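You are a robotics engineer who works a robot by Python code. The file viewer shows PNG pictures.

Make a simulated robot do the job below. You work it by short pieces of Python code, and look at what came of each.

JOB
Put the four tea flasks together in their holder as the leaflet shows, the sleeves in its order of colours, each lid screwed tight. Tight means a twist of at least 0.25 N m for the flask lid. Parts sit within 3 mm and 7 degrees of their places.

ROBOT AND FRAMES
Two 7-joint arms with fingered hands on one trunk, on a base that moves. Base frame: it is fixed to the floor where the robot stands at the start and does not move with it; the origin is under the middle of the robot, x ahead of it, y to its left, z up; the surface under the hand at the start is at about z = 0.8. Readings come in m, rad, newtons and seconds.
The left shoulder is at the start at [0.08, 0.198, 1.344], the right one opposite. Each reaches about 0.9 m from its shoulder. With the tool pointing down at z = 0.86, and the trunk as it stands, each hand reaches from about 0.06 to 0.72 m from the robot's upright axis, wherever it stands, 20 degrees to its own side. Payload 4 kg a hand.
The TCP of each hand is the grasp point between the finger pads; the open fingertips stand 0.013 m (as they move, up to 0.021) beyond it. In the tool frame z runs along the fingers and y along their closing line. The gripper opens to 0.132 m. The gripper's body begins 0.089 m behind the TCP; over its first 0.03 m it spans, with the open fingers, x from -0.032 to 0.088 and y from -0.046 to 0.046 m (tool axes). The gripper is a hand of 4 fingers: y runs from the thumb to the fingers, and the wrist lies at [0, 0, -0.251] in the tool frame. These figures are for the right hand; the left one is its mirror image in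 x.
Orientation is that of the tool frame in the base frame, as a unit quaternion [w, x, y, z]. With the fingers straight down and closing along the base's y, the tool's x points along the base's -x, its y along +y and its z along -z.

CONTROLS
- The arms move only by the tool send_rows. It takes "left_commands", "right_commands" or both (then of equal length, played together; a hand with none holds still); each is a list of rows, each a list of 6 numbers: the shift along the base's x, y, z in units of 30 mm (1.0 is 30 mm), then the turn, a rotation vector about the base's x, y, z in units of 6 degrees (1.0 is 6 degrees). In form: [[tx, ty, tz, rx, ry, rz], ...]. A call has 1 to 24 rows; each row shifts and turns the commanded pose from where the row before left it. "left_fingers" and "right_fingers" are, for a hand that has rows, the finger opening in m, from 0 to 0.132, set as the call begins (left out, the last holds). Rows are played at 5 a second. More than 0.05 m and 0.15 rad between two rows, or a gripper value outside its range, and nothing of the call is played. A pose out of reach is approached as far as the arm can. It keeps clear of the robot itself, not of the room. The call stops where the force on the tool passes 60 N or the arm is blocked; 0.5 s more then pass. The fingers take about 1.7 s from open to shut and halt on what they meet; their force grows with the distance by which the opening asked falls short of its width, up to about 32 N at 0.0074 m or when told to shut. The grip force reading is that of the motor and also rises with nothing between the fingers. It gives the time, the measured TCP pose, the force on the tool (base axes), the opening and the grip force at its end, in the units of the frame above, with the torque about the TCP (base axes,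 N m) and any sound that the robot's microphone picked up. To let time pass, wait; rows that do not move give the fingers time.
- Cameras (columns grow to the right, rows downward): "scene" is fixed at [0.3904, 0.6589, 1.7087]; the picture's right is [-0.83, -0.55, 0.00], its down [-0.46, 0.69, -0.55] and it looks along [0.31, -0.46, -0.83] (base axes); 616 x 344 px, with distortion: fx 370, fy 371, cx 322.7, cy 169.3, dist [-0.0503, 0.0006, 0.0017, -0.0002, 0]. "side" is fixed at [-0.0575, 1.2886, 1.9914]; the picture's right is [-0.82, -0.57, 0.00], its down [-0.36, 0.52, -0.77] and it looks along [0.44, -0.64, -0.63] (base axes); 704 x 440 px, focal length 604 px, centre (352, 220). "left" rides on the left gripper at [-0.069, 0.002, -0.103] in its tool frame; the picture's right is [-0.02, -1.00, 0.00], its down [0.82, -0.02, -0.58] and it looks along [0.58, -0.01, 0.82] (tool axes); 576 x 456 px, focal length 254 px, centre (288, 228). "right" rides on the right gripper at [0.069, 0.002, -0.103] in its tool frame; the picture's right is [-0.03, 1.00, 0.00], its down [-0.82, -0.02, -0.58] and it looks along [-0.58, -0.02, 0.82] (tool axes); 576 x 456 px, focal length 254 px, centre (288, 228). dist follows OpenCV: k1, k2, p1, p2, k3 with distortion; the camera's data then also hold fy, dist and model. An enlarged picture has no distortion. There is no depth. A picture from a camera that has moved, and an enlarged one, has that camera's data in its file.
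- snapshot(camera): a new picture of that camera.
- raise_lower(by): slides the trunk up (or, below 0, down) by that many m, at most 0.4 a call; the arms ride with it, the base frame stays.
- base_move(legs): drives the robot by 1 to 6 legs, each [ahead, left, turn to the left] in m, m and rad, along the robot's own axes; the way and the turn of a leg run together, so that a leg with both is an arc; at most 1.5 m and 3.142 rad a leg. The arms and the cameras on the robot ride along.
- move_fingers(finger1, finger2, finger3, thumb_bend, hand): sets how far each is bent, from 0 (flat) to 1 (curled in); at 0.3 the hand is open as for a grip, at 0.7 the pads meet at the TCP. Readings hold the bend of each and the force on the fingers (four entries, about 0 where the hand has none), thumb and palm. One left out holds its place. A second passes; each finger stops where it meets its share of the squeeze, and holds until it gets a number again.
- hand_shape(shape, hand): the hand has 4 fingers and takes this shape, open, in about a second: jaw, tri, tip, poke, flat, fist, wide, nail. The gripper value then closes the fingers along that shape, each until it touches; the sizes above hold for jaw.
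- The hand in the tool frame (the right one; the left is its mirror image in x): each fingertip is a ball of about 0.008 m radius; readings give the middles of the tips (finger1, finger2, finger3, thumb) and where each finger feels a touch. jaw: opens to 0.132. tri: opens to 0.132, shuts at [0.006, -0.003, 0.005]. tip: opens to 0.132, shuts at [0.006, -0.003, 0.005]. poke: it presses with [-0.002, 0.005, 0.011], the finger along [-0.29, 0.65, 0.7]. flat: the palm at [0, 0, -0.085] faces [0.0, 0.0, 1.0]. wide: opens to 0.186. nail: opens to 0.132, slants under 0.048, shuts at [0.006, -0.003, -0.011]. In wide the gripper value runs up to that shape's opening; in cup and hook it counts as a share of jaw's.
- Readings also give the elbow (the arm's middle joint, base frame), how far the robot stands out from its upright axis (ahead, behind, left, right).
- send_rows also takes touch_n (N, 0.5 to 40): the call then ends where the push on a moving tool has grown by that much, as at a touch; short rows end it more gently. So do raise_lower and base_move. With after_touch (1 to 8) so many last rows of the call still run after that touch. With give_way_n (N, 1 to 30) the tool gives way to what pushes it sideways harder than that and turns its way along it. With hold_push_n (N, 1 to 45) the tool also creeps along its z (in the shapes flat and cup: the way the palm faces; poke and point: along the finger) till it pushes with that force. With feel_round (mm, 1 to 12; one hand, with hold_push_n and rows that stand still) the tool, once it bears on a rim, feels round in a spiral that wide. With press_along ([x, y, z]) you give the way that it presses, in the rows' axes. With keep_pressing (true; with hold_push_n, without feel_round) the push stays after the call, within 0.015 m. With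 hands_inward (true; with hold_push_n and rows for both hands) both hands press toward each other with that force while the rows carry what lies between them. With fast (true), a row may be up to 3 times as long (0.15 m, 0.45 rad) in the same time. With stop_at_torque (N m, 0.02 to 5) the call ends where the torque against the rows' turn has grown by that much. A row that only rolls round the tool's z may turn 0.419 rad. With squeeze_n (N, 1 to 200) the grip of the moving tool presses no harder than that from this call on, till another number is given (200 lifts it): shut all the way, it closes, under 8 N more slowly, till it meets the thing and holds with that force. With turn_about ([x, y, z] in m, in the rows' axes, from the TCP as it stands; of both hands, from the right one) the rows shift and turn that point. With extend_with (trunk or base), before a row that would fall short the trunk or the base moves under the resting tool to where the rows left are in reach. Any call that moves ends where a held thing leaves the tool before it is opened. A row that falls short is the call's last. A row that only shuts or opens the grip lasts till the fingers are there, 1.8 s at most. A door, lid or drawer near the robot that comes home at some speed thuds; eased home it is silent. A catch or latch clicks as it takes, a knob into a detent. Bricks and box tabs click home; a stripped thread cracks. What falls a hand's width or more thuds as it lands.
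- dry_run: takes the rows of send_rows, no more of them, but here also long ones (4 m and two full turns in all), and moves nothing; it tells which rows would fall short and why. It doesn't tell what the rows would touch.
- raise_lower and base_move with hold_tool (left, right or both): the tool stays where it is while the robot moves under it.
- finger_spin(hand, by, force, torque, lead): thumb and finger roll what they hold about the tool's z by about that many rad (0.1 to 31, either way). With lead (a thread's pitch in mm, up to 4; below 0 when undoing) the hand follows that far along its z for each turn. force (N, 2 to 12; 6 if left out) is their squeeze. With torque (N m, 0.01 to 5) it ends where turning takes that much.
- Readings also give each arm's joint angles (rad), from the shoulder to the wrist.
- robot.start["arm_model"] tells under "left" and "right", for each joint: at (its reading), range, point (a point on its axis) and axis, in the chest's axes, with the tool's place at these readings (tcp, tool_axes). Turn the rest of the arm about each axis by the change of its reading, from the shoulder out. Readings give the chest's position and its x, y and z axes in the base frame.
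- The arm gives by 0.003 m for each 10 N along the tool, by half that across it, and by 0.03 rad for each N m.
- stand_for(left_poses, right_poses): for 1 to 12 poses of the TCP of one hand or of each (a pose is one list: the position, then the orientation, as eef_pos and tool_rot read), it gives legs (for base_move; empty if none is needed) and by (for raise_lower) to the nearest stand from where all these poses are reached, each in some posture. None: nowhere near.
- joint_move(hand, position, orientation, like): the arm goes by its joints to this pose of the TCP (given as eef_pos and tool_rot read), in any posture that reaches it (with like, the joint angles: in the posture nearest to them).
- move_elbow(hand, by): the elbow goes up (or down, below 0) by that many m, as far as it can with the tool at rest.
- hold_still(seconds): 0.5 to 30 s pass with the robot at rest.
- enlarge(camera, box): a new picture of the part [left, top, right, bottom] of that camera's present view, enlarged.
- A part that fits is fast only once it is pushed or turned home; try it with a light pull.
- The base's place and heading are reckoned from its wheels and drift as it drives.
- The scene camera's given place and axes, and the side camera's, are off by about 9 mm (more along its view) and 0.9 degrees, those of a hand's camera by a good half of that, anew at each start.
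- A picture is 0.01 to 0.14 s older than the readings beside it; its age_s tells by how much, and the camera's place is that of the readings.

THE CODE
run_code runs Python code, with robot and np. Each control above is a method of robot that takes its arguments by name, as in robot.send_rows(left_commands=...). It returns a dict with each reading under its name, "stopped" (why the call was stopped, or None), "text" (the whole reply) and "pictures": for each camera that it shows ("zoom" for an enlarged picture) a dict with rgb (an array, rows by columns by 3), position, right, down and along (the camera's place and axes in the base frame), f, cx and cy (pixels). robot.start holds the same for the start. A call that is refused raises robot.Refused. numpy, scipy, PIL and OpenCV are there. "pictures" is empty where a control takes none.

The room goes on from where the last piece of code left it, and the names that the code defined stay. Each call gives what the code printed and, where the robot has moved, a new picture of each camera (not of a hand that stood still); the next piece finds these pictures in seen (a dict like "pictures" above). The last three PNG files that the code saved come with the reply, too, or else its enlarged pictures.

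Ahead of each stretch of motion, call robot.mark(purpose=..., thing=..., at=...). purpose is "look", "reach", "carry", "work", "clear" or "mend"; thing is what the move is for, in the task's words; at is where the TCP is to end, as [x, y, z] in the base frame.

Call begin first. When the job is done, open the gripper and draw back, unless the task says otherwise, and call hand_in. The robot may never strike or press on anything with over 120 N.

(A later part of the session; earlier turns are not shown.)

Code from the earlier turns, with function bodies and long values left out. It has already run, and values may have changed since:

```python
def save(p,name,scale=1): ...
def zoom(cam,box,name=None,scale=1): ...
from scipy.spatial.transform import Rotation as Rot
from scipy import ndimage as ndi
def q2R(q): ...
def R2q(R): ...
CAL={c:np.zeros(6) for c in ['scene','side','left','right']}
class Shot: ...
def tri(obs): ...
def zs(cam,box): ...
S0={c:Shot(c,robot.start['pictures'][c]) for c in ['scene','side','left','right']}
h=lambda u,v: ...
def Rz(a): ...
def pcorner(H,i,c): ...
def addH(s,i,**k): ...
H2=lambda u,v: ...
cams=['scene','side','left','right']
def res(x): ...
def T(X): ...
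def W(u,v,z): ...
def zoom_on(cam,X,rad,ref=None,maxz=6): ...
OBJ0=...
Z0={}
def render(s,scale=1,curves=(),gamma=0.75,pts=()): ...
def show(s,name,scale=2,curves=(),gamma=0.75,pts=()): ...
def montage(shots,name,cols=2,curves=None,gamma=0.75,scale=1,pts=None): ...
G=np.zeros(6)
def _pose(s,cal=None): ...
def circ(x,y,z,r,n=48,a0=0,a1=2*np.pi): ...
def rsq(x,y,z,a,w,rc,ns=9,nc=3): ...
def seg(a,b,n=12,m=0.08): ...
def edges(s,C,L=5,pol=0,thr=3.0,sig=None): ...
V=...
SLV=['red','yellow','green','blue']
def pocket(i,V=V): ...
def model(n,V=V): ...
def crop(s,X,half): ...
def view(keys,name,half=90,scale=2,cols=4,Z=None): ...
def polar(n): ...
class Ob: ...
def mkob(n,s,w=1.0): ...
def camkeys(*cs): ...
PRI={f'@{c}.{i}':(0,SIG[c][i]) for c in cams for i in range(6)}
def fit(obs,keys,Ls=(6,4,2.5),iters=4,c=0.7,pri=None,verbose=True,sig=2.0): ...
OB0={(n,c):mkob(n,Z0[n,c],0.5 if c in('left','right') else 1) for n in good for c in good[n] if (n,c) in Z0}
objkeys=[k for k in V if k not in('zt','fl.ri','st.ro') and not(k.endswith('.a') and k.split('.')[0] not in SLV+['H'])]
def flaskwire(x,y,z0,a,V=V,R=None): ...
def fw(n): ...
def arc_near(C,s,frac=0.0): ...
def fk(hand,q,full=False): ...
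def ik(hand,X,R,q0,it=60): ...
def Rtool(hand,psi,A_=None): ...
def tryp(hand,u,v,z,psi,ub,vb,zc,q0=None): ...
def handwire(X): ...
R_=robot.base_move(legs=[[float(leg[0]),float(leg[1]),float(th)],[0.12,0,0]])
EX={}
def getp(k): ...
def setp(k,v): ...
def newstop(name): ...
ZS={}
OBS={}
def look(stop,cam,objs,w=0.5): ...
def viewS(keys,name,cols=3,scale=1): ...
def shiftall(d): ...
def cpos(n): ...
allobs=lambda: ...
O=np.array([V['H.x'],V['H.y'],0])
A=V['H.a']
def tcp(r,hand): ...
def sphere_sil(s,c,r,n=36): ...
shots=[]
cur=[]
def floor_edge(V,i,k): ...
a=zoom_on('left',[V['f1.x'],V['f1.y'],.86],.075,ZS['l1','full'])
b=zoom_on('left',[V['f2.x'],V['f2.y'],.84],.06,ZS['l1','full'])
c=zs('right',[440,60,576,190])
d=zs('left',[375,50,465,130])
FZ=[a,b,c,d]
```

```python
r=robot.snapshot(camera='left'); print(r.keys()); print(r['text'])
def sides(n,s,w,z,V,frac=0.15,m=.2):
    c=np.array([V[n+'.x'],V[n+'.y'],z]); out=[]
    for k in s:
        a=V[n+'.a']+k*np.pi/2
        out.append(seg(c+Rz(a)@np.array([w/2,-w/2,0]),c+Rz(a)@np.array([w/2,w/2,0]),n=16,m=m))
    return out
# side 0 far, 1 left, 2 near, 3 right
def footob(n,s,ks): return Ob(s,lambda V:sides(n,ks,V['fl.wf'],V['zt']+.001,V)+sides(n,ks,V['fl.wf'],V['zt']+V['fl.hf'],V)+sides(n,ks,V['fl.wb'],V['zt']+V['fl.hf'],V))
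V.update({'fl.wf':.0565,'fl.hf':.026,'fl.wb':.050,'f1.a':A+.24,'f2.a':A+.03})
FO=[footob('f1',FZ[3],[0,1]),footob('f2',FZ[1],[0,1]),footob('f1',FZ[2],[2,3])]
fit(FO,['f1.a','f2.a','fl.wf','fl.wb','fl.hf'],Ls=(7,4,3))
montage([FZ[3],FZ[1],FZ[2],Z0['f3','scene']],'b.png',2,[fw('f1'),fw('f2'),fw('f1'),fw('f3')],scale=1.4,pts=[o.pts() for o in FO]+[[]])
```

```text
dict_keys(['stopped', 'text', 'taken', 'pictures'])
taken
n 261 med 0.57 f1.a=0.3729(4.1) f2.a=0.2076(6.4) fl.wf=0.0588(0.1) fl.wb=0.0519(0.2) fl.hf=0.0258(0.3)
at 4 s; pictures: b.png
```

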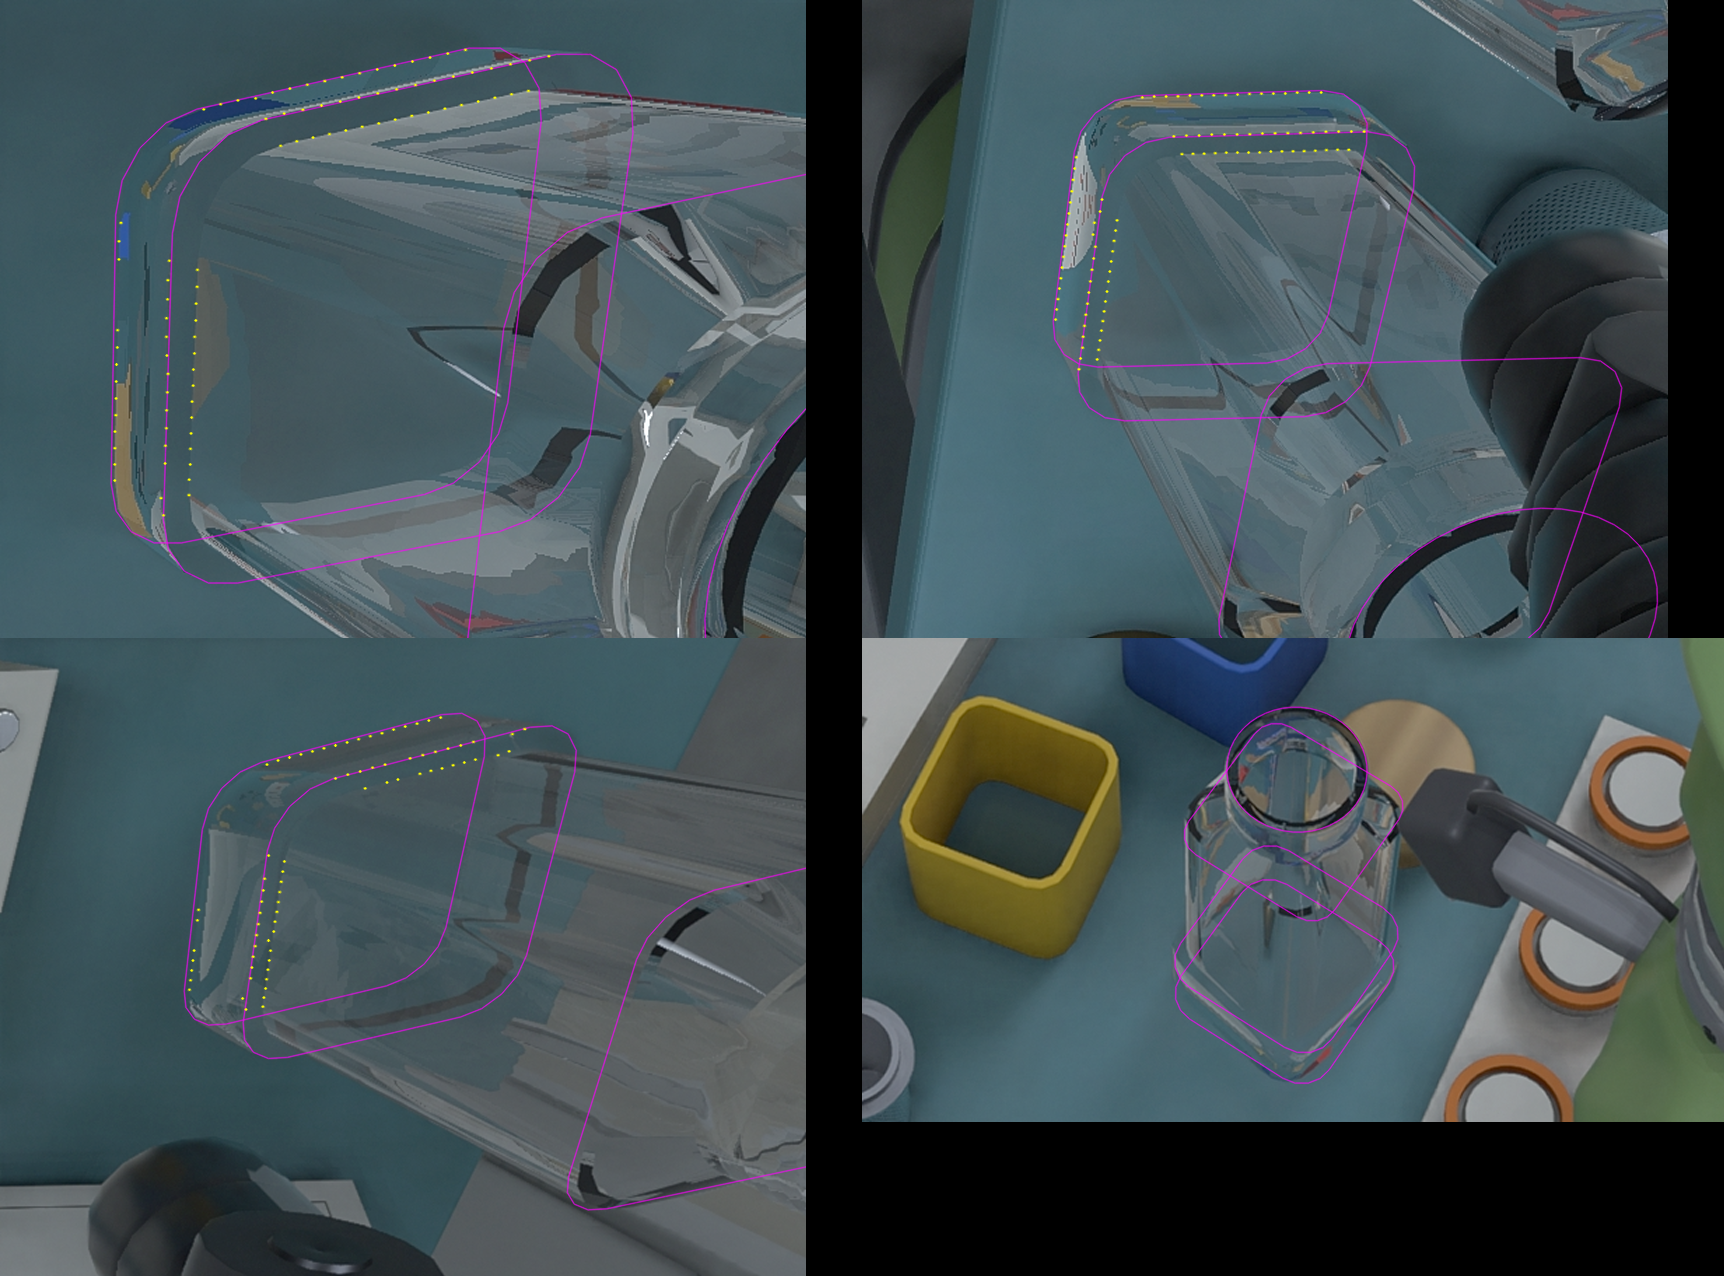

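```python
V.update({'fl.wf':.0586,'fl.wb':.0518,'fl.hf':.026,'fl.rb':.0088,'fl.rf':.0118,'f3.a':A-.24})
from scipy.spatial.transform import Slerp
CMD={h_:tcp(R_,h_) for h_ in ['left','right']}; LAST=R_; GAP={'left':.132,'right':.132}; LOG=[]
def dense(X0,R0,wps,blend=0.04):
    """wps: list of (X,R or None); rounded corners; returns positions, rotations"""
    Xs=[np.array(X0)]+[np.array(w[0],float) for w in wps]; Rs=[R0]
    for w in wps: Rs.append(Rs[-1] if w[1] is None else w[1])
    rv=[np.zeros(3)]
    for i in range(1,len(Rs)): rv.append(rv[-1]+Rot.from_matrix(Rs[i]@Rs[i-1].T).as_rotvec())
    n=len(Xs)-1; L=[np.linalg.norm(Xs[i+1]-Xs[i])+1e-6 for i in range(n)]
    def at(s):
        i=min(int(s),n-1); f=s-i
        return Xs[i]+f*(Xs[i+1]-Xs[i]), Rot.from_rotvec(f*Rot.from_matrix(Rs[i+1]@Rs[i].T).as_rotvec()).as_matrix()@Rs[i]
    b=[0]+[min(blend if len(wps[i-1])<3 else wps[i-1][2],.48*L[i-1] if i>1 else .9*L[0],.48*L[i] if i<n-1 else .9*L[i]) for i in range(1,n)]+[0]
    P_=[];Q_=[]
    for i in range(n):
        s0=i+b[i]/L[i]; s1=i+1-b[i+1]/L[i]
        for s in np.linspace(s0,max(s0,s1),40): x,r=at(s); P_.append(x);Q_.append(r)
        if i<n-1:
            s2=i+1+b[i+1]/L[i+1]; xa,xc=at(s1)[0],at(s2)[0]
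            for t in np.linspace(0,1,30)[1:-1]:
                P_.append((1-t)**2*xa+2*t*(1-t)*Xs[i+1]+t*t*xc); Q_.append(at(s1+(s2-s1)*t)[1])
    return np.array(P_),Rot.from_matrix(np.array(Q_))
def plan(hand,wps,v=0.2,w=0.66,n=None,blend=0.04,start=None):
    X0,R0=start or CMD[hand]; P_,Q_=dense(X0,R0,wps,blend)
    dt=np.maximum(np.linalg.norm(np.diff(P_,axis=0),axis=1)/v,(Q_[1:]*Q_[:-1].inv()).magnitude()/w)+1e-9
    tt=np.r_[0,np.cumsum(dt)]; need=tt[-1]/0.2
    if n is None: n=max(1,int(np.ceil(need+(1.3 if need>1.5 else 0))))
    k=np.ones(n)
    if n>=4: k[0]=.5;k[1]=.9;k[-1]=.4;k[-2]=.85
    elif n==3: k[:]=[.8,1,.6]
    ts=np.cumsum(k)/k.sum()*tt[-1]; ts[-1]=tt[-1]
    Xs=np.c_[[np.interp(ts,tt,P_[:,j]) for j in range(3)]].T; Rs=Slerp(tt,Q_)(np.clip(ts,0,tt[-1])).as_matrix()
    return [(x,r) for x,r in zip(Xs,Rs)]
def rows_of(hand,poses):
    X,Rm=CMD[hand]; rows=[]
    for x,r in poses:
        rows.append([float(k) for k in np.r_[(x-X)/.03,Rot.from_matrix(r@Rm.T).as_rotvec()/np.radians(6)]]); X,Rm=x,r
    return rows
def brief(r,hand):
    X,Rm=tcp(r,hand); e=X-CMD[hand][0]; er=Rot.from_matrix(Rm@CMD[hand][1].T).as_rotvec()
    print(f"{hand} t={r['t']} T={T(X)} err(mm,table)={np.round(Rz(-A)@e*1000,1)} rot(mrad)={np.round(Rz(-A)@er*1000)} F={np.round(Rz(-A)@np.array(r[hand+'_contact_force']),1)} M={np.round(Rz(-A)@np.array(r[hand+'_wrist_torque']),2)} gap={r[hand+'_finger_gap']} grip={r[hand+'_grip_force']} ff={r[hand+'_finger forces']} q={np.round(r[hand+'_joint angles'],2)} chestz={r['chest position'][2]} stopped={r['stopped']}")
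def extra_text(r):
    keys=tuple(k+':' for k in r if k not in('text','stopped'))
    t=[l for l in r['text'].split('\n') if l.strip() and not l.startswith(keys)]
    if t: print('   >>',' | '.join(t))
def send(left=None,right=None,lf=None,rf=None,quiet=False,**kw):
    """left/right: lists of absolute poses"""
    global LAST
    n=max(len(left or []),len(right or []))
    if left and right: left=left+[left[-1]]*(n-len(left)); right=right+[right[-1]]*(n-len(right))
    for i0 in range(0,n,24):
        a=dict(kw)
        for hd,ps,f in [('left',left,lf),('right',right,rf)]:
            if ps:
                a[hd+'_commands']=rows_of(hd,ps[i0:i0+24])
                if f is not None: a[hd+'_fingers']=float(f); GAP[hd]=f
        r=robot.send_rows(**a); LAST=r
        for hd,ps in [('left',left),('right',right)]:
            if ps: CMD[hd]=ps[i0:i0+24][-1]
        LOG.append((dict(CMD),{k:v for k,v in r.items() if k!='pictures'},{c:{k:v for k,v in p.items() if k!='rgb'} for c,p in r['pictures'].items()}))
        if r['stopped']: break
    for hd,ps in [('left',left),('right',right)]:
        if ps and not quiet: brief(r,hd)
    extra_text(r)
    return r
def mark(p,thing,X): robot.mark(purpose=p,thing=thing,at=[round(float(k),4) for k in X])
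# clearance check
def handpts(hand,gap):
    yt=gap/2+.008; pts=[]
    ym=.036+.3*yt; zt_=.005+(.008 if gap<.1 else .003)
    for sx in(-1,1):
        for sy in(-1,1):
            for t in np.linspace(0,1,4): pts.append([sx*.018,sy*(.03+t*(ym-.03)),-.089+t*.049,.014])
            for t in np.linspace(0,1,5)[1:]: pts.append([sx*.018,sy*(ym+t*(yt-ym)),-.04+t*(.04+zt_),.014-.006*t*t])
    m=1 if hand=='right' else -1
    pts+=[[0,0,-.125,.04],[0,0,-.17,.035],[0,0,-.21,.045],[0,0,-.25,.055],[m*.072,0,-.108,.02],[m*.045,0,-.115,.015],[-m*.04,0,-.11,.013],[-m*.04,0,-.13,.013]]
    for sx in(-1,1):
        for sy in (-1,0,1): pts.append([sx*.017,sy*.03,-.104,.016])
    return np.array(pts)
def sdbox(Pp,c,Rm,hh):
    d=np.abs((Pp-c)@Rm)-hh; return np.linalg.norm(np.maximum(d,0),axis=1)+np.minimum(d.max(1),0)
def sdcyl(Pp,c,r,z0,z1):
    d=np.c_[np.linalg.norm(Pp[:,:2]-c,axis=1)-r,np.abs(Pp[:,2]-(z0+z1)/2)-(z1-z0)/2]; return np.linalg.norm(np.maximum(d,0),axis=1)+np.minimum(d.max(1),0)
ZB={}   # base height of parts that were moved
def obstacles(Pp):
    zt=V['zt']; D={}
    Rl=Rz(A)@Rot.from_rotvec([0,np.radians(30),0]).as_matrix()
    D['leaflet']=sdbox(Pp,W(.151,.127,.927),Rl,np.array([.003,.212,.152]))
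    D['leaflet2']=sdbox(Pp,W(.151,-.49,.927),Rl,np.array([.003,.212,.152]))
    D['wall']=.268-(Pp-O)@Rz(A)[:,0]; D['table']=Pp[:,2]-zt
    D['foam']=sdbox(Pp,W(-.24,-.42,.85),Rz(A),np.array([.13,.14,.075]))
    D['holder']=sdbox(Pp,W(0,0,(zt+V['H.z'])/2),Rz(A),np.array([.043,.221,.015]))
    for n in OBJ0:
        if n[0]=='p': continue
        c=np.array([V[n+'.x'],V[n+'.y']]); z0=ZB.get(n,zt)
        if n in SLV: D[n]=sdbox(Pp,np.r_[c,z0+.0275],Rz(V[n+'.a']),np.array([.0295,.0295,.0275]))
        elif n[0]=='f': D[n]=np.minimum(sdbox(Pp,np.r_[c,z0+.061],Rz(V[n+'.a']),np.array([.026,.026,.061])),sdcyl(Pp,c,.0225,z0,z0+.15))
        elif n[0]=='s': D[n]=sdcyl(Pp,c,.0205,z0,z0+.051)
        elif n[0]=='r': D[n]=sdcyl(Pp,c,.0205,z0,z0+(.021 if n not in ZB else .004))
        else: D[n]=sdcyl(Pp,c,.026,z0,z0+.028)
    return D
def clear(hand,poses,gap,held=None,skip=(),thr=0.03):
    hp=handpts(hand,gap)
    if held is not None: hp=np.r_[hp,held]
    out={}
    seq=[CMD[hand]]+poses
    for i in range(1,len(seq)):
        for f in (.5,1):
            x=seq[i-1][0]*(1-f)+seq[i][0]*f; Pp=x+hp[:,:3]@seq[i][1].T
            for k,d in obstacles(Pp).items():
                if k in skip: continue
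                d=(d-hp[:,3]).min()
                if d<out.get(k,(thr,))[0]: out[k]=(round(float(d),4),i)
    print('clear',hand,len(poses),'rows',out); return out
def at(n,z): return np.array([V[n+'.x'],V[n+'.y'],z])
def dry(left=None,right=None):
    a={}
    if left and right:
        n=max(len(left),len(right)); left=left+[left[-1]]*(n-len(left)); right=right+[right[-1]]*(n-len(right))
    if left: a['left_commands']=rows_of('left',left[:24])
    if right: a['right_commands']=rows_of('right',right[:24])
    r=robot.dry_run(**a); print('dry:',r['text']); return r
psi=V['f1.a']-A
PL=plan('left',[(at('f1',.995),Rtool('left',psi))],w=.70)
PR=plan('right',[(W(.03,-.135,1.01),Rtool('right',1.2)),(at('f4',.995),Rtool('right',np.pi/2))],n=len(PL))
print(Rot.from_matrix(PL[0][1]@CMD['left'][1].T).as_rotvec())
clear('left',PL,.132); clear('right',PR,.09); dry(PL,PR)
# leaflet edge from the right camera
ref=ZS['r1','full']; print(T(ref.onz((156.5,176),V['zt'])), T(ref.onz((476,171),V['zt'])))
s=zs('right',[100,150,260,280]); s.extra=ref.extra; show(s,'a.png',1.5,[np.array([W(.074,-.083,V['zt']),W(.224,-.083,1.057)])])
```

```text
[-0.0001 -0.     -0.0674]
clear left 23 rows {}
clear right 23 rows {'leaflet': (0.0117, 23)}
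dry: every row is in reach
left fingertips at the last pose, as now bent (base frame): [[0.759, 0.414, 0.989], [0.793, 0.427, 0.989], [0.738, 0.565, 0.989], [0.705, 0.552, 0.989]]
right fingertips at the last pose, as now bent (base frame): [[0.888, 0.051, 0.991], [0.883, 0.087, 0.991], [1.029, 0.109, 0.991], [1.034, 0.074, 0.991]]
[ 0.0697 -0.0836  0.7965] [0.0753 0.3376 0.7965]
at 4 s; pictures: scene, side, a.png
```

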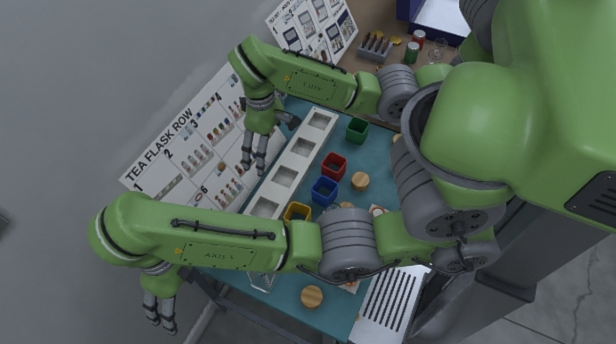

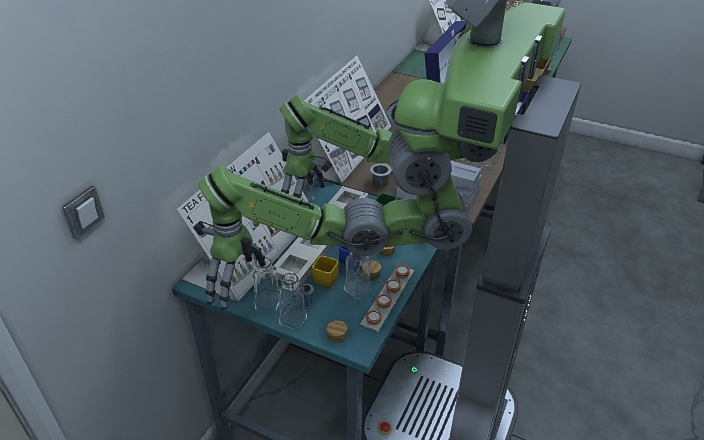

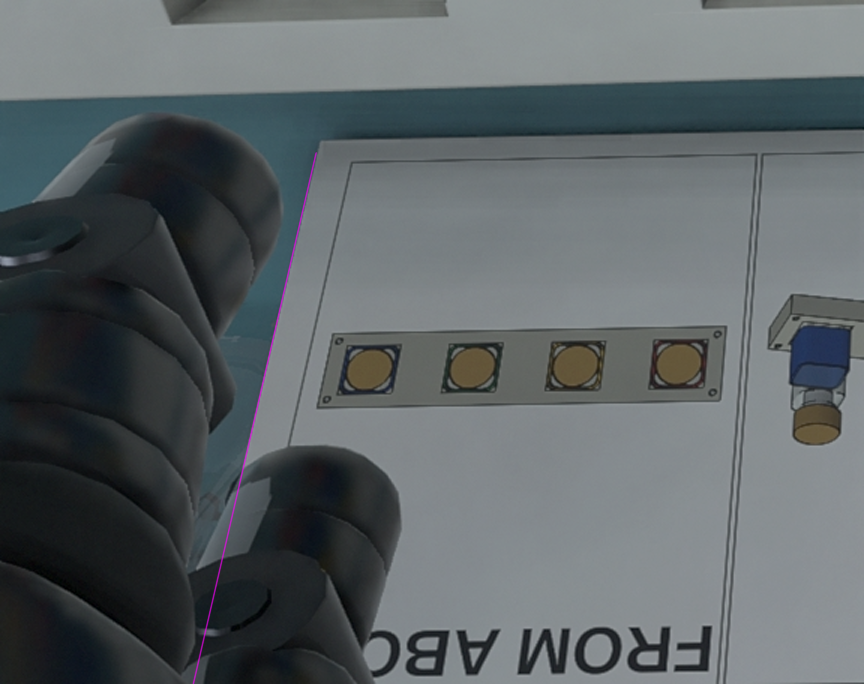

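```python
mark('reach','tea flask',at('f1',.995))
r=send(PL,PR,lf=.085,rf=.08)
for hd in ['left','right']:
    print(r[hd+'_fingertips'])
    X,Rm=tcp(r,hd); s=Shot(hd,r['pictures'][hd]); print(hd,Rm.T@(s.p0-X),(Rm.T@s.R0).T.ravel())
    s=Shot(hd,robot.snapshot(camera=hd)['pictures'][hd]); print(hd,Rm.T@(s.p0-X),(Rm.T@s.R0).T.ravel())
```

```text
left t=8.7 T=[-0.0026  0.3069  0.9933] err(mm,table)=[-2.1 -3.  -1.7] rot(mrad)=[-0.  6. -1.] F=[-0.3 -0.3  0.8] M=[ 0.04 -0.04 -0.01] gap=0.0848 grip=0.0 ff=[0.0, 0.0, 0.1, 0.0, 0.0, 0.0] q=[ 0.14 -0.46  1.48  1.03  1.31 -2.88 -0.18] chestz=1.3398 stopped=None
right t=8.7 T=[ 0.145  -0.1284  0.9967] err(mm,table)=[ 0.2 -0.4  1.7] rot(mrad)=[ 0.  3. -0.] F=[ 0.8 -0.   0.8] M=[-0.02  0.03  0.02] gap=0.0801 grip=0.1 ff=[0.0, 0.0, 0.0, 0.0, 0.0, 0.0] q=[-0.02  0.26  1.2   0.4   2.26  2.37 -0.86] chestz=1.3398 stopped=None
[[-0.0177, 0.0501, 0.005], [0.0179, 0.0507, 0.005], [0.0175, -0.0503, 0.0048], [-0.0182, -0.0511, 0.005]]
Traceback (most recent call last):
  File "code22", line 6, in <module>
    X,Rm=tcp(r,hd); s=Shot(hd,r['pictures'][hd]); print(hd,Rm.T@(s.p0-X),(Rm.T@s.R0).T.ravel())
                              ~~~~~~~~~~~~~^^^^
KeyError: 'left'
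at 9 s; pictures: scene, right, left, side
```

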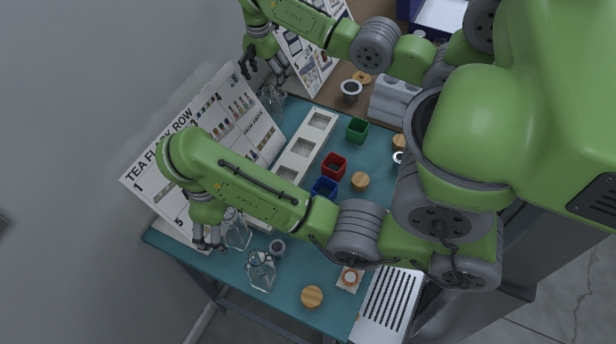

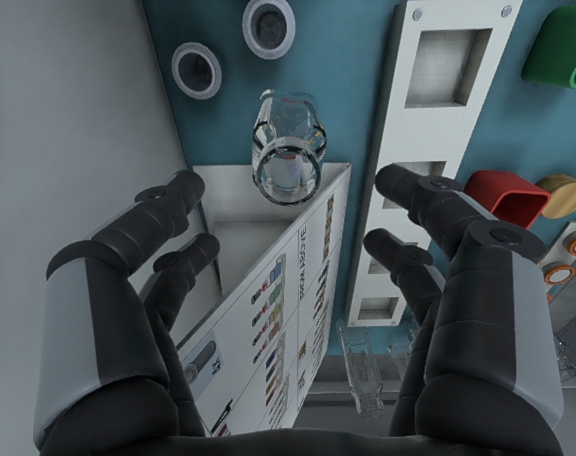

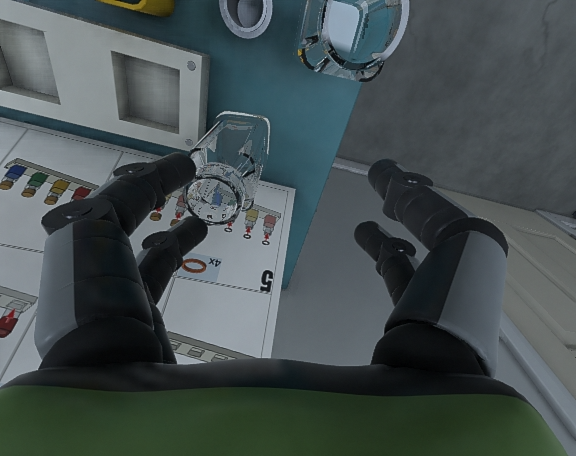

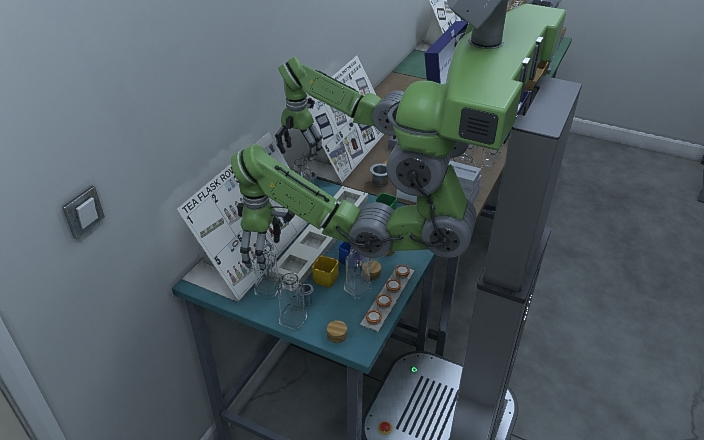

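```python
print(r['text'])
for hd in ['left','right']:
    X,Rm=tcp(r,hd); s=Shot(hd,seen[hd]); print(hd,'seen',T(s.p0),Rm.T@(s.p0-X),(Rm.T@s.R0).T.ravel(),seen[hd]['age_s'])
    s=Shot(hd,robot.snapshot(camera=hd)['pictures'][hd]); print(hd,T(s.p0),Rm.T@(s.p0-X),(Rm.T@s.R0).T.ravel())
    show(s,hd+'.png',1.5,sum([model(n) for n in ['f1','f2','f4','p1','p2','p4','sA','sC','sD']],[]))
```

```text
t: 8.7
left_eef_pos: [0.749, 0.4891, 0.9933]
left_tool_rot: [0.0, 0.983, 0.185, -0.003]
left_contact_force: [-0.3, -0.3, 0.8]
left_wrist_torque: [0.04, -0.03, -0.01]
left_finger_gap: 0.0848
left_grip_force: 0.0
left_shape: jaw
left_bend: [0.44, 0.44, 0.44, 0.45]
left_finger forces: [0.0, 0.0, 0.1, 0.0, 0.0, 0.0]
left_fingertips: [[-0.0177, 0.0501, 0.005], [0.0179, 0.0507, 0.005], [0.0175, -0.0503, 0.0048], [-0.0182, -0.0511, 0.005]]
left_joint angles: [0.14, -0.457, 1.484, 1.035, 1.312, -2.882, -0.175]
left_elbow: [0.4738, 0.4078, 1.1358]
right_eef_pos: [0.9601, 0.0808, 0.9967]
right_tool_rot: [0.001, 0.758, -0.652, -0.001]
right_contact_force: [0.8, 0.1, 0.8]
right_wrist_torque: [-0.02, 0.03, 0.02]
right_finger_gap: 0.0801
right_grip_force: 0.1
right_shape: jaw
right_bend: [0.46, 0.46, 0.46, 0.47]
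right_finger forces: [0.0, 0.0, 0.0, 0.0, 0.0, 0.0]
right_fingertips: [[0.0178, 0.0476, 0.0052], [-0.0177, 0.0483, 0.0056], [-0.0178, -0.0481, 0.0053], [0.018, -0.0477, 0.0055]]
right_joint angles: [-0.023, 0.264, 1.199, 0.396, 2.255, 2.367, -0.862]
right_elbow: [0.661, 0.0294, 1.197]
left joints allow a turn about the tool's z of: [2.793, -3.316]
right joints allow a turn about the tool's z of: [4.189, -2.269]
trunk travel left (down, up): [-0.753, 0.087]
robot x, y, heading: [0.3402, 0.1697, 0.153]
stands out: [0.672, 0.275, 0.327, 0.28]
chest position: [0.3429, 0.1742, 1.3398]
chest axes: [[0.9886, 0.1505, -0.0021], [-0.1505, 0.9886, -0.0002], [0.002, 0.0005, 1.0]]
left seen [-0.0694  0.2897  1.0961] [-0.0696  0.002  -0.1024] [-0.0267 -0.9996 -0.0014  0.8155 -0.0209 -0.5784  0.5781 -0.0166  0.8158] 0.124
left [-0.0694  0.2897  1.0961] [-0.0696  0.002  -0.1024] [-0.0267 -0.9996 -0.0014  0.8155 -0.0209 -0.5784  0.5781 -0.0166  0.8158]
right seen [ 0.1422 -0.1965  1.0992] [ 0.0681  0.003  -0.1025] [-0.0245  0.9997 -0.0012 -0.8169 -0.0207 -0.5764 -0.5763 -0.0131  0.8172] 0.126
right [ 0.1422 -0.1965  1.0992] [ 0.0681  0.003  -0.1025] [-0.0245  0.9997 -0.0012 -0.8169 -0.0207 -0.5764 -0.5763 -0.0131  0.8172]
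at 9 s; pictures: left.png, right.png
```

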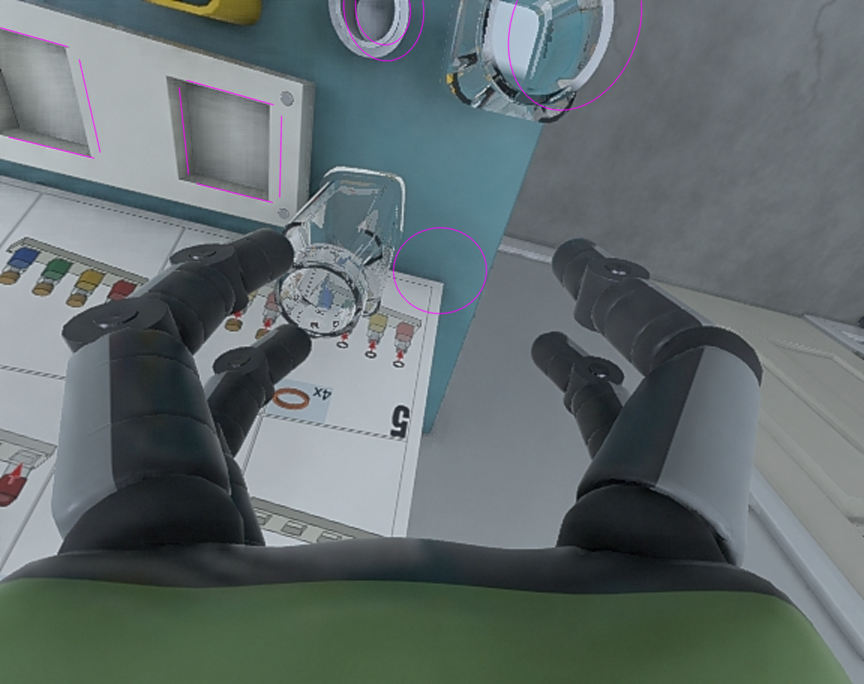

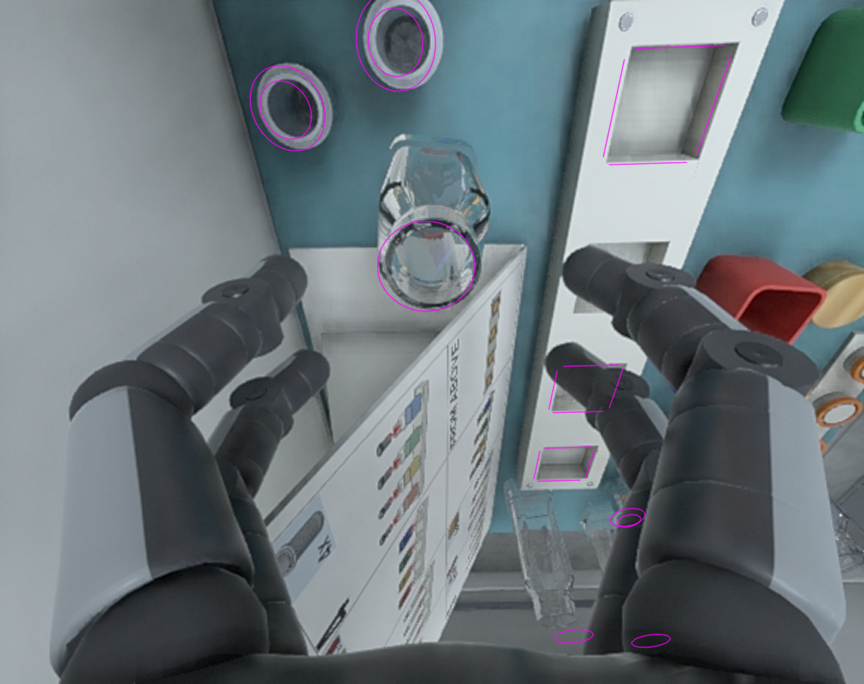

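```python
Xc=W(0,.29,.87)
ss=[zoom_on('scene',Xc,.11,S0['scene']),zoom_on('side',Xc,.11,S0['side']),zs('left',[150,90,320,240]),zs('right',[310,300,450,440])]
montage(ss,'a.png',2,[fw('f1')+fw('f2') for s in ss],scale=1.3)
```

```text
at 9 s; pictures: a.png
```

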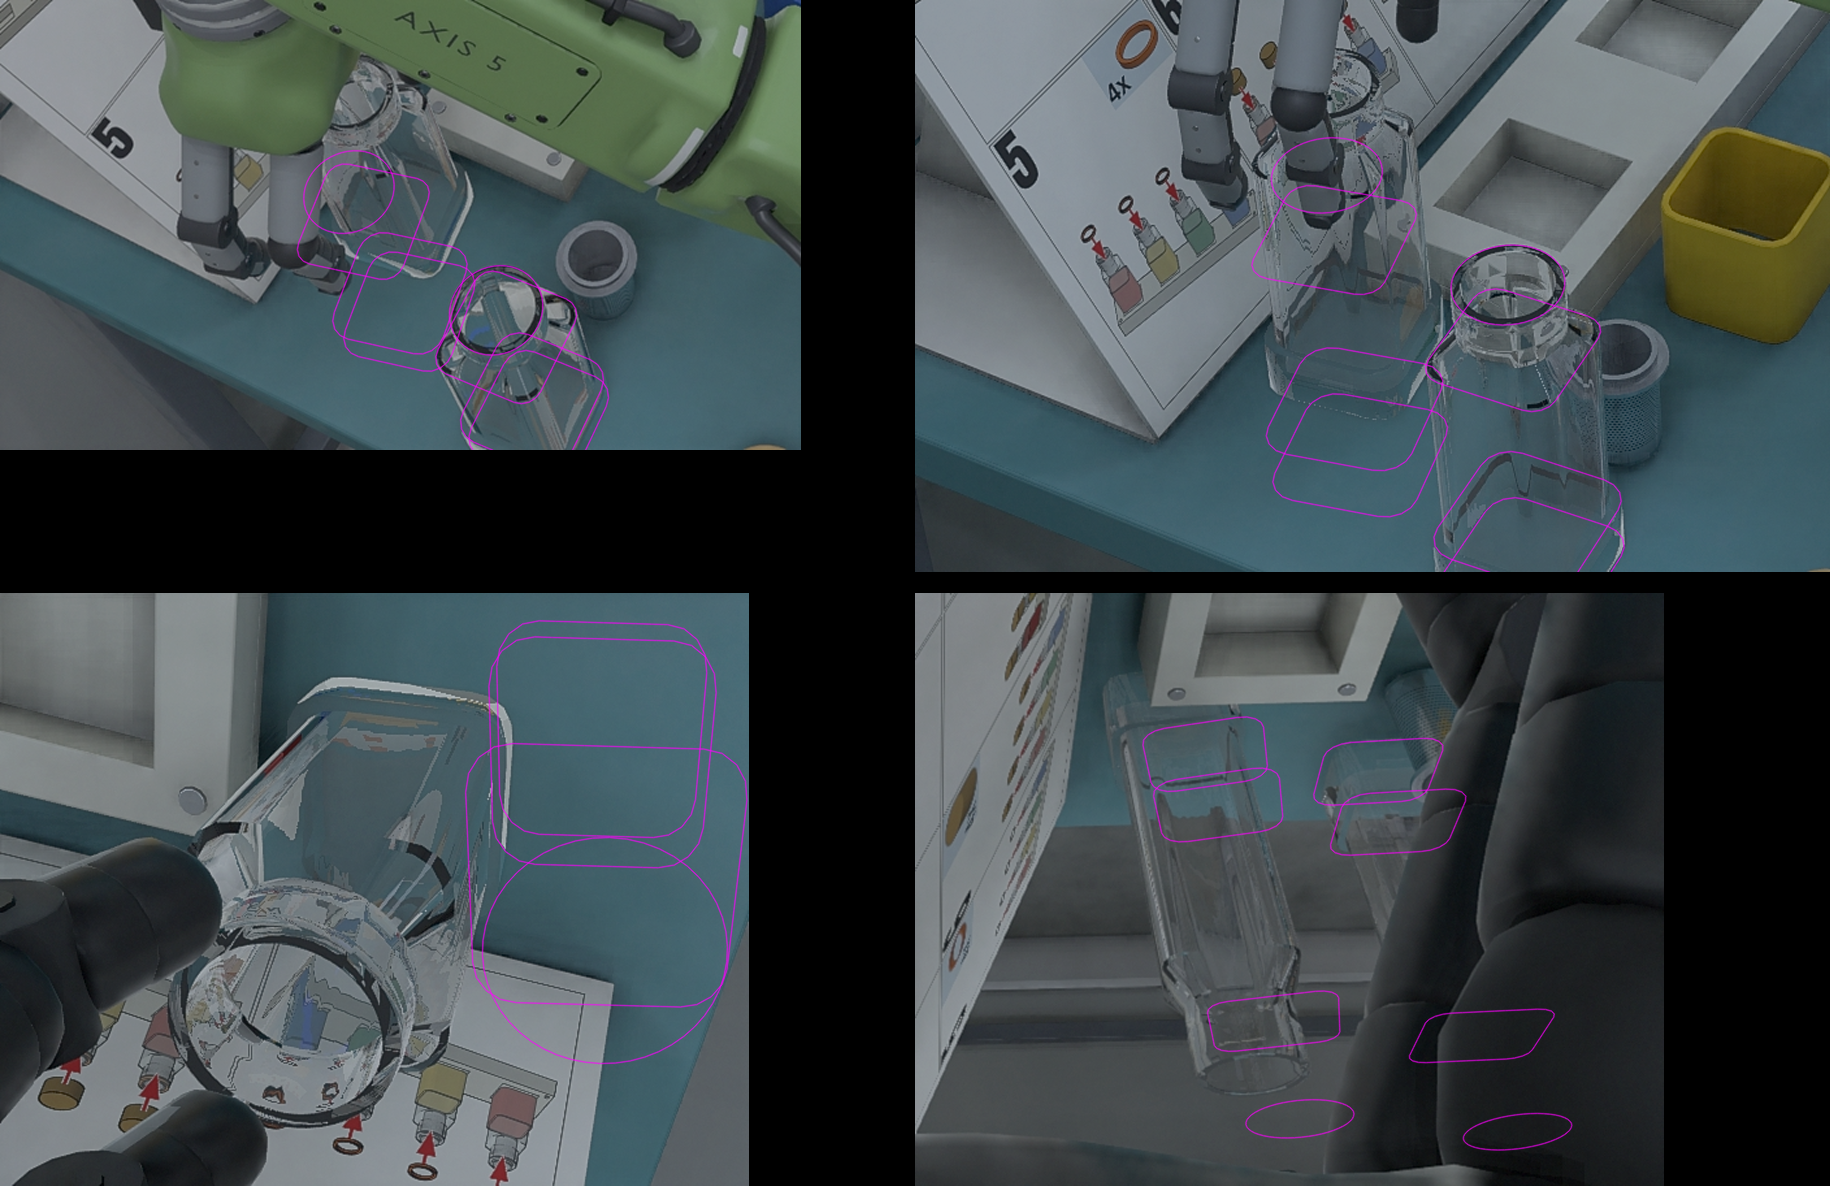

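```python
OLD=[]
def moved(n):
    """keep the older pictures of n tied to its older place"""
    key=f'{n}_{len(OLD)}'; OLD.append(key)
    for sfx in('.x','.y','.a'): V[key+sfx]=V[n+sfx]
    for D in (OB0,OBS):
        for o in D.values():
            if o.name==n:
                o.name=key
                o.fn=lambda V,n=n,key=key: model(n,_Alias(V,n,key))
    if n+'.x' in objkeys: objkeys.extend([key+'.x',key+'.y']+([key+'.a'] if n in SLV else []))
class _Alias:
    def __init__(s,V,n,key): s.V=V; s.n=n+'.'; s.key=key+'.'
    def __getitem__(s,k): return s.V[s.key+k[len(s.n):]] if k.startswith(s.n) else s.V[k]
moved('f1')
Xn=ss[1].onz(((1345-915)/1.3,82/1.3),V['fl.z']); print(T(Xn),T(ss[2].onz((290/1.3,432/1.3),V['fl.z'])))
V['f1.x'],V['f1.y']=Xn[:2]
look('l2','left',['f1','p1','p2','sA']); look('r2','right',['f4','p4','p1','sC','sD','red'])
EX['l2'][:3]=Rz(A)@np.array([0,.007,0]); EX['r2'][:3]=Rz(A)@np.array([.003,0.001,0])
for st_,ns in [('l2',['p1','p2']),('r2',['p4','p1','red'])]:
    fit([OBS[st_,n] for n in ns],camkeys(st_),Ls=(20,12,6,4),pri={f'@{st_}.{i}':(0,.006 if i<3 else .003) for i in range(6)})
for st_,n in [('l2','f1'),('r2','f4'),('r2','sC'),('r2','sD')]:
    fit([OBS[st_,n]],[n+'.x',n+'.y'],Ls=(20,12,6,4))
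viewS([k for k in ZS if k[0] in('l2','r2') and k[1]!='full'],'a.png',4,.75)
```

```text
[0.0216 0.2631 0.9464] [0.0254 0.2599 0.9464]
n 78 med 0.11 @l2.0=-0.0022(0.9) @l2.1=0.0077(0.8) @l2.2=0.0024(1.0) @l2.3=0.0004(2.8) @l2.4=0.0001(2.9) @l2.5=0.0009(1.8)
n 157 med 0.17 @r2.0=0.0022(0.5) @r2.1=0.0010(0.6) @r2.2=0.0005(0.8) @r2.3=0.0012(1.6) @r2.4=-0.0010(2.2) @r2.5=-0.0018(1.2)
n 33 med 0.53 f1.x=0.7810(0.2) f1.y=0.4509(0.2)
n 49 med 0.25 f4.x=0.9597(0.1) f4.y=0.0815(0.1)
n 87 med 0.36 sC.x=0.9834(0.1) sC.y=0.0046(0.1)
n 98 med 0.31 sD.x=1.0415(0.1) sD.y=0.0416(0.1)
at 9 s; pictures: a.png
```

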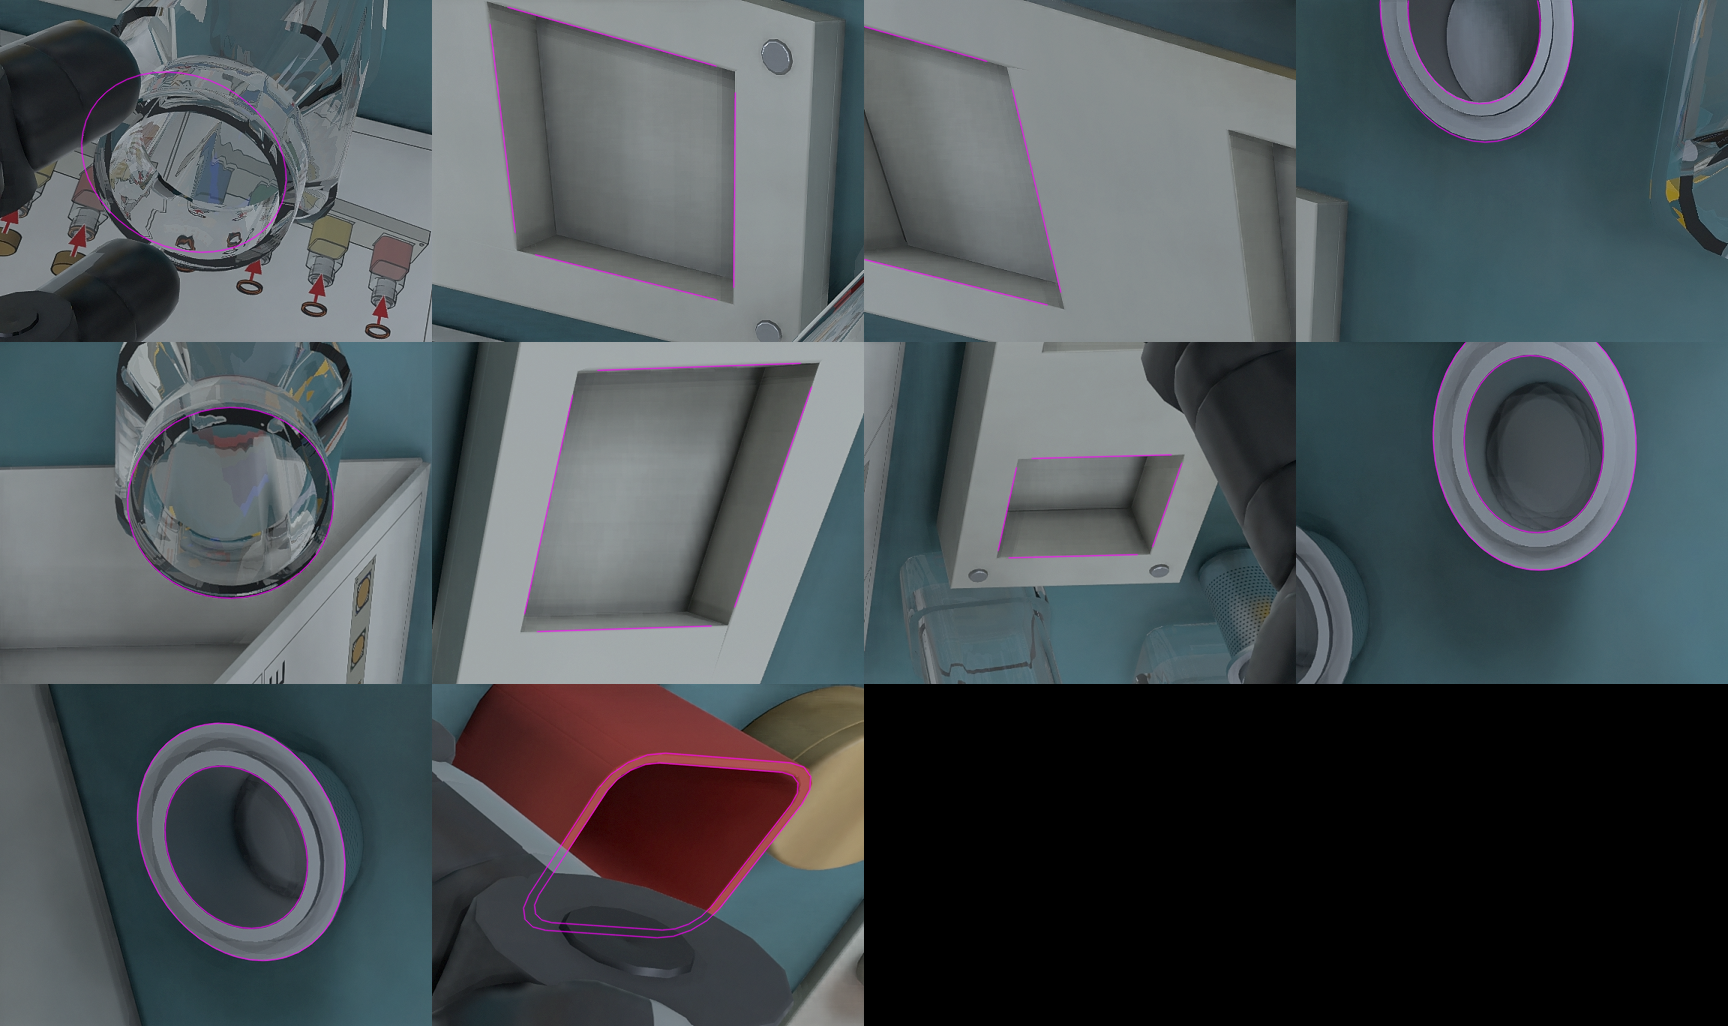

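```python
_model0=model
def model(n,V=V):
    if n[0]=='f': return [circ(V[n+'.x'],V[n+'.y'],V.get(n+'.z',V['fl.z']) if isinstance(V,dict) else V['fl.z'],r) for r in (V['fl.ro'],V['fl.ri'])]
    return _model0(n,V)
def polar(n):
    if n[0]=='p': return [0]*4
    if n in SLV: return [-1,1]
    if n[0]=='f': return [0,0]
    if n[0]=='s': return [1,0]
    if n[0]=='r': return [-1,0,0]
    return [0]
for o in allobs():
    if o.name[0]=='f' : o.pols=None
def gradimg(s,sg=1.5):
    key=f'g{sg}'
    if not hasattr(s,key):
        f=255*(s.rgb/255.)**.8
        setattr(s,key,(ndi.gaussian_filter(f,[sg,sg,0],order=[0,1,0]),ndi.gaussian_filter(f,[sg,sg,0],order=[1,0,0])))
    return getattr(s,key)
def score(o,sg=1.5,cap=5):
    gx,gy=gradimg(o.s,sg); Hh,Ww=gx.shape[:2]; tot=0
    for C in o.fn(V):
        uv=o.s.proj(C); t=np.gradient(uv,axis=0); t/=np.linalg.norm(t,axis=1)[:,None]+1e-9
        ij=np.floor(uv).astype(int); ok=(ij[:,0]>=0)&(ij[:,0]<Ww)&(ij[:,1]>=0)&(ij[:,1]<Hh); ij=ij[ok]; t=t[ok]
        a=gx[ij[:,1],ij[:,0]];b=gy[ij[:,1],ij[:,0]]
        gn=np.linalg.norm(a*t[:,1:2]-b*t[:,0:1],axis=1); gt=np.linalg.norm(a*t[:,0:1]+b*t[:,1:2],axis=1)
        tot+=np.minimum(np.maximum(gn-1.5*gt,0),cap).sum()
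    return tot
def coarse(obs,keys,rng,step):
    import itertools
    v0=[getp(k) for k in keys]; best=(-1,None)
    rng=np.broadcast_to(rng,len(keys)); step=np.broadcast_to(step,len(keys))
    for d in itertools.product(*[np.arange(-r_,r_+1e-9,s_) for r_,s_ in zip(rng,step)]):
        for k,v,e in zip(keys,v0,d): setp(k,v+e)
        sc_=sum(score(o) for o in obs)
        if sc_>best[0]: best=(sc_,d)
    for k,v,e in zip(keys,v0,best[1]): setp(k,v+e)
    return best
V['fl.ri']=.0173
print(coarse([OBS['l2','f1']],['f1.x','f1.y'],.006,.0004))
fit([OBS['l2','f1'],OBS['r2','f4'],OBS['l1','f1']],['f1.x','f1.y','fl.ri'],Ls=(5,3))
objkeys.append('fl.ri')
for o in allobs(): o.extract(3)
def gfit(Ls=(0,),iters=4):
    sd=fit(allobs(),objkeys+camkeys(*cams,'G',*EX),Ls=Ls,iters=iters,verbose=False)
    r=np.concatenate([o.res() for o in allobs()]); print('med',np.median(np.abs(r)))
    for c in ['left','right']: print(c,CAL[c],np.round([1000*sd[k] for k in camkeys(c)],1))
    print({k:(round(V[k],4),round(1000*sd[k],1)) for k in objkeys if k.split('.')[0] in('H','fl','sl','st','rg','pg','ld')})
    for e in EX: print(e,np.round(EX[e]*1000,1))
    global O,A
    O=np.array([V['H.x'],V['H.y'],0]); A=V['H.a']; V['zt']=V['sl.z']-.055; V['fl.zs']=V['zt']+.117; V['H.zf']=V['H.z']-.022
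gfit((0,2.5))
viewS([k for k in ZS if k[0] in('l2','r2') and k[1]!='full'],'a.png',4,.75)
```

```text
(np.float64(394.2675818398889), (np.float64(0.004000000000000005), np.float64(0.003200000000000003)))
n 291 med 0.18 f1.x=0.7851(0.1) f1.y=0.4540(0.1) fl.ri=0.0172(0.1)
med 0.11449211164710066
left [ 0.005   0.0029 -0.0043 -0.004  -0.0093 -0.0075] [0.4 1.2 1.6 1.5 1.3 1.4]
right [-0.0023 -0.0029  0.0041 -0.0093  0.005   0.005 ] [0.6 1.2 1.6 1.1 1.3 1.3]
{'H.x': (np.float64(0.798), np.float64(0.4)), 'H.y': (np.float64(0.1842), np.float64(0.5)), 'H.a': (np.float64(0.151), np.float64(1.4)), 'H.z': (np.float64(0.8274), np.float64(2.0)), 'H.p': (np.float64(0.1143), np.float64(0.2)), 'H.w': (np.float64(0.0598), np.float64(0.1)), 'fl.z': (np.float64(0.9469), np.float64(1.9)), 'fl.ro': (np.float64(0.0203), np.float64(0.0)), 'sl.z': (np.float64(0.8524), np.float64(2.0)), 'sl.wo': (np.float64(0.0585), np.float64(0.1)), 'sl.wi': (np.float64(0.0528), np.float64(0.1)), 'sl.ro': (np.float64(0.0118), np.float64(0.4)), 'sl.ri': (np.float64(0.0092), np.float64(0.4)), 'st.z': (np.float64(0.8484), np.float64(2.0)), 'st.ri': (np.float64(0.0138), np.float64(0.0)), 'st.zf': (np.float64(0.8444), np.float64(2.0)), 'st.rf': (np.float64(0.0204), np.float64(0.1)), 'pg.z': (np.float64(0.8185), np.float64(2.0)), 'pg.r': (np.float64(0.0139), np.float64(0.0)), 'rg.z': (np.float64(0.8185), np.float64(2.0)), 'rg.ro': (np.float64(0.0203), np.float64(0.0)), 'rg.ri': (np.float64(0.0165), np.float64(0.0)), 'ld.z': (np.float64(0.8238), np.float64(2.0)), 'ld.r': (np.float64(0.0254), np.float64(0.1)), 'fl.ri': (np.float64(0.0171), np.float64(0.0))}
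l0 [ 0.1 -0.2  0.2 -0.8 -0.4  0.1]
r0 [-0.1  0.2  0.1  0.3  0.2  0.2]
r1 [ 0.2 -0.3 -0.4 -0.1 -0.2  0.3]
l1 [-0.1  0.2 -0.4  0.9  0.4 -0.1]
l2 [-0.   0.1  0.4 -0.2 -0.4  0. ]
r2 [-0.  -0.1  0.1  0.4  0.2 -0.5]
at 9 s; pictures: a.png
```

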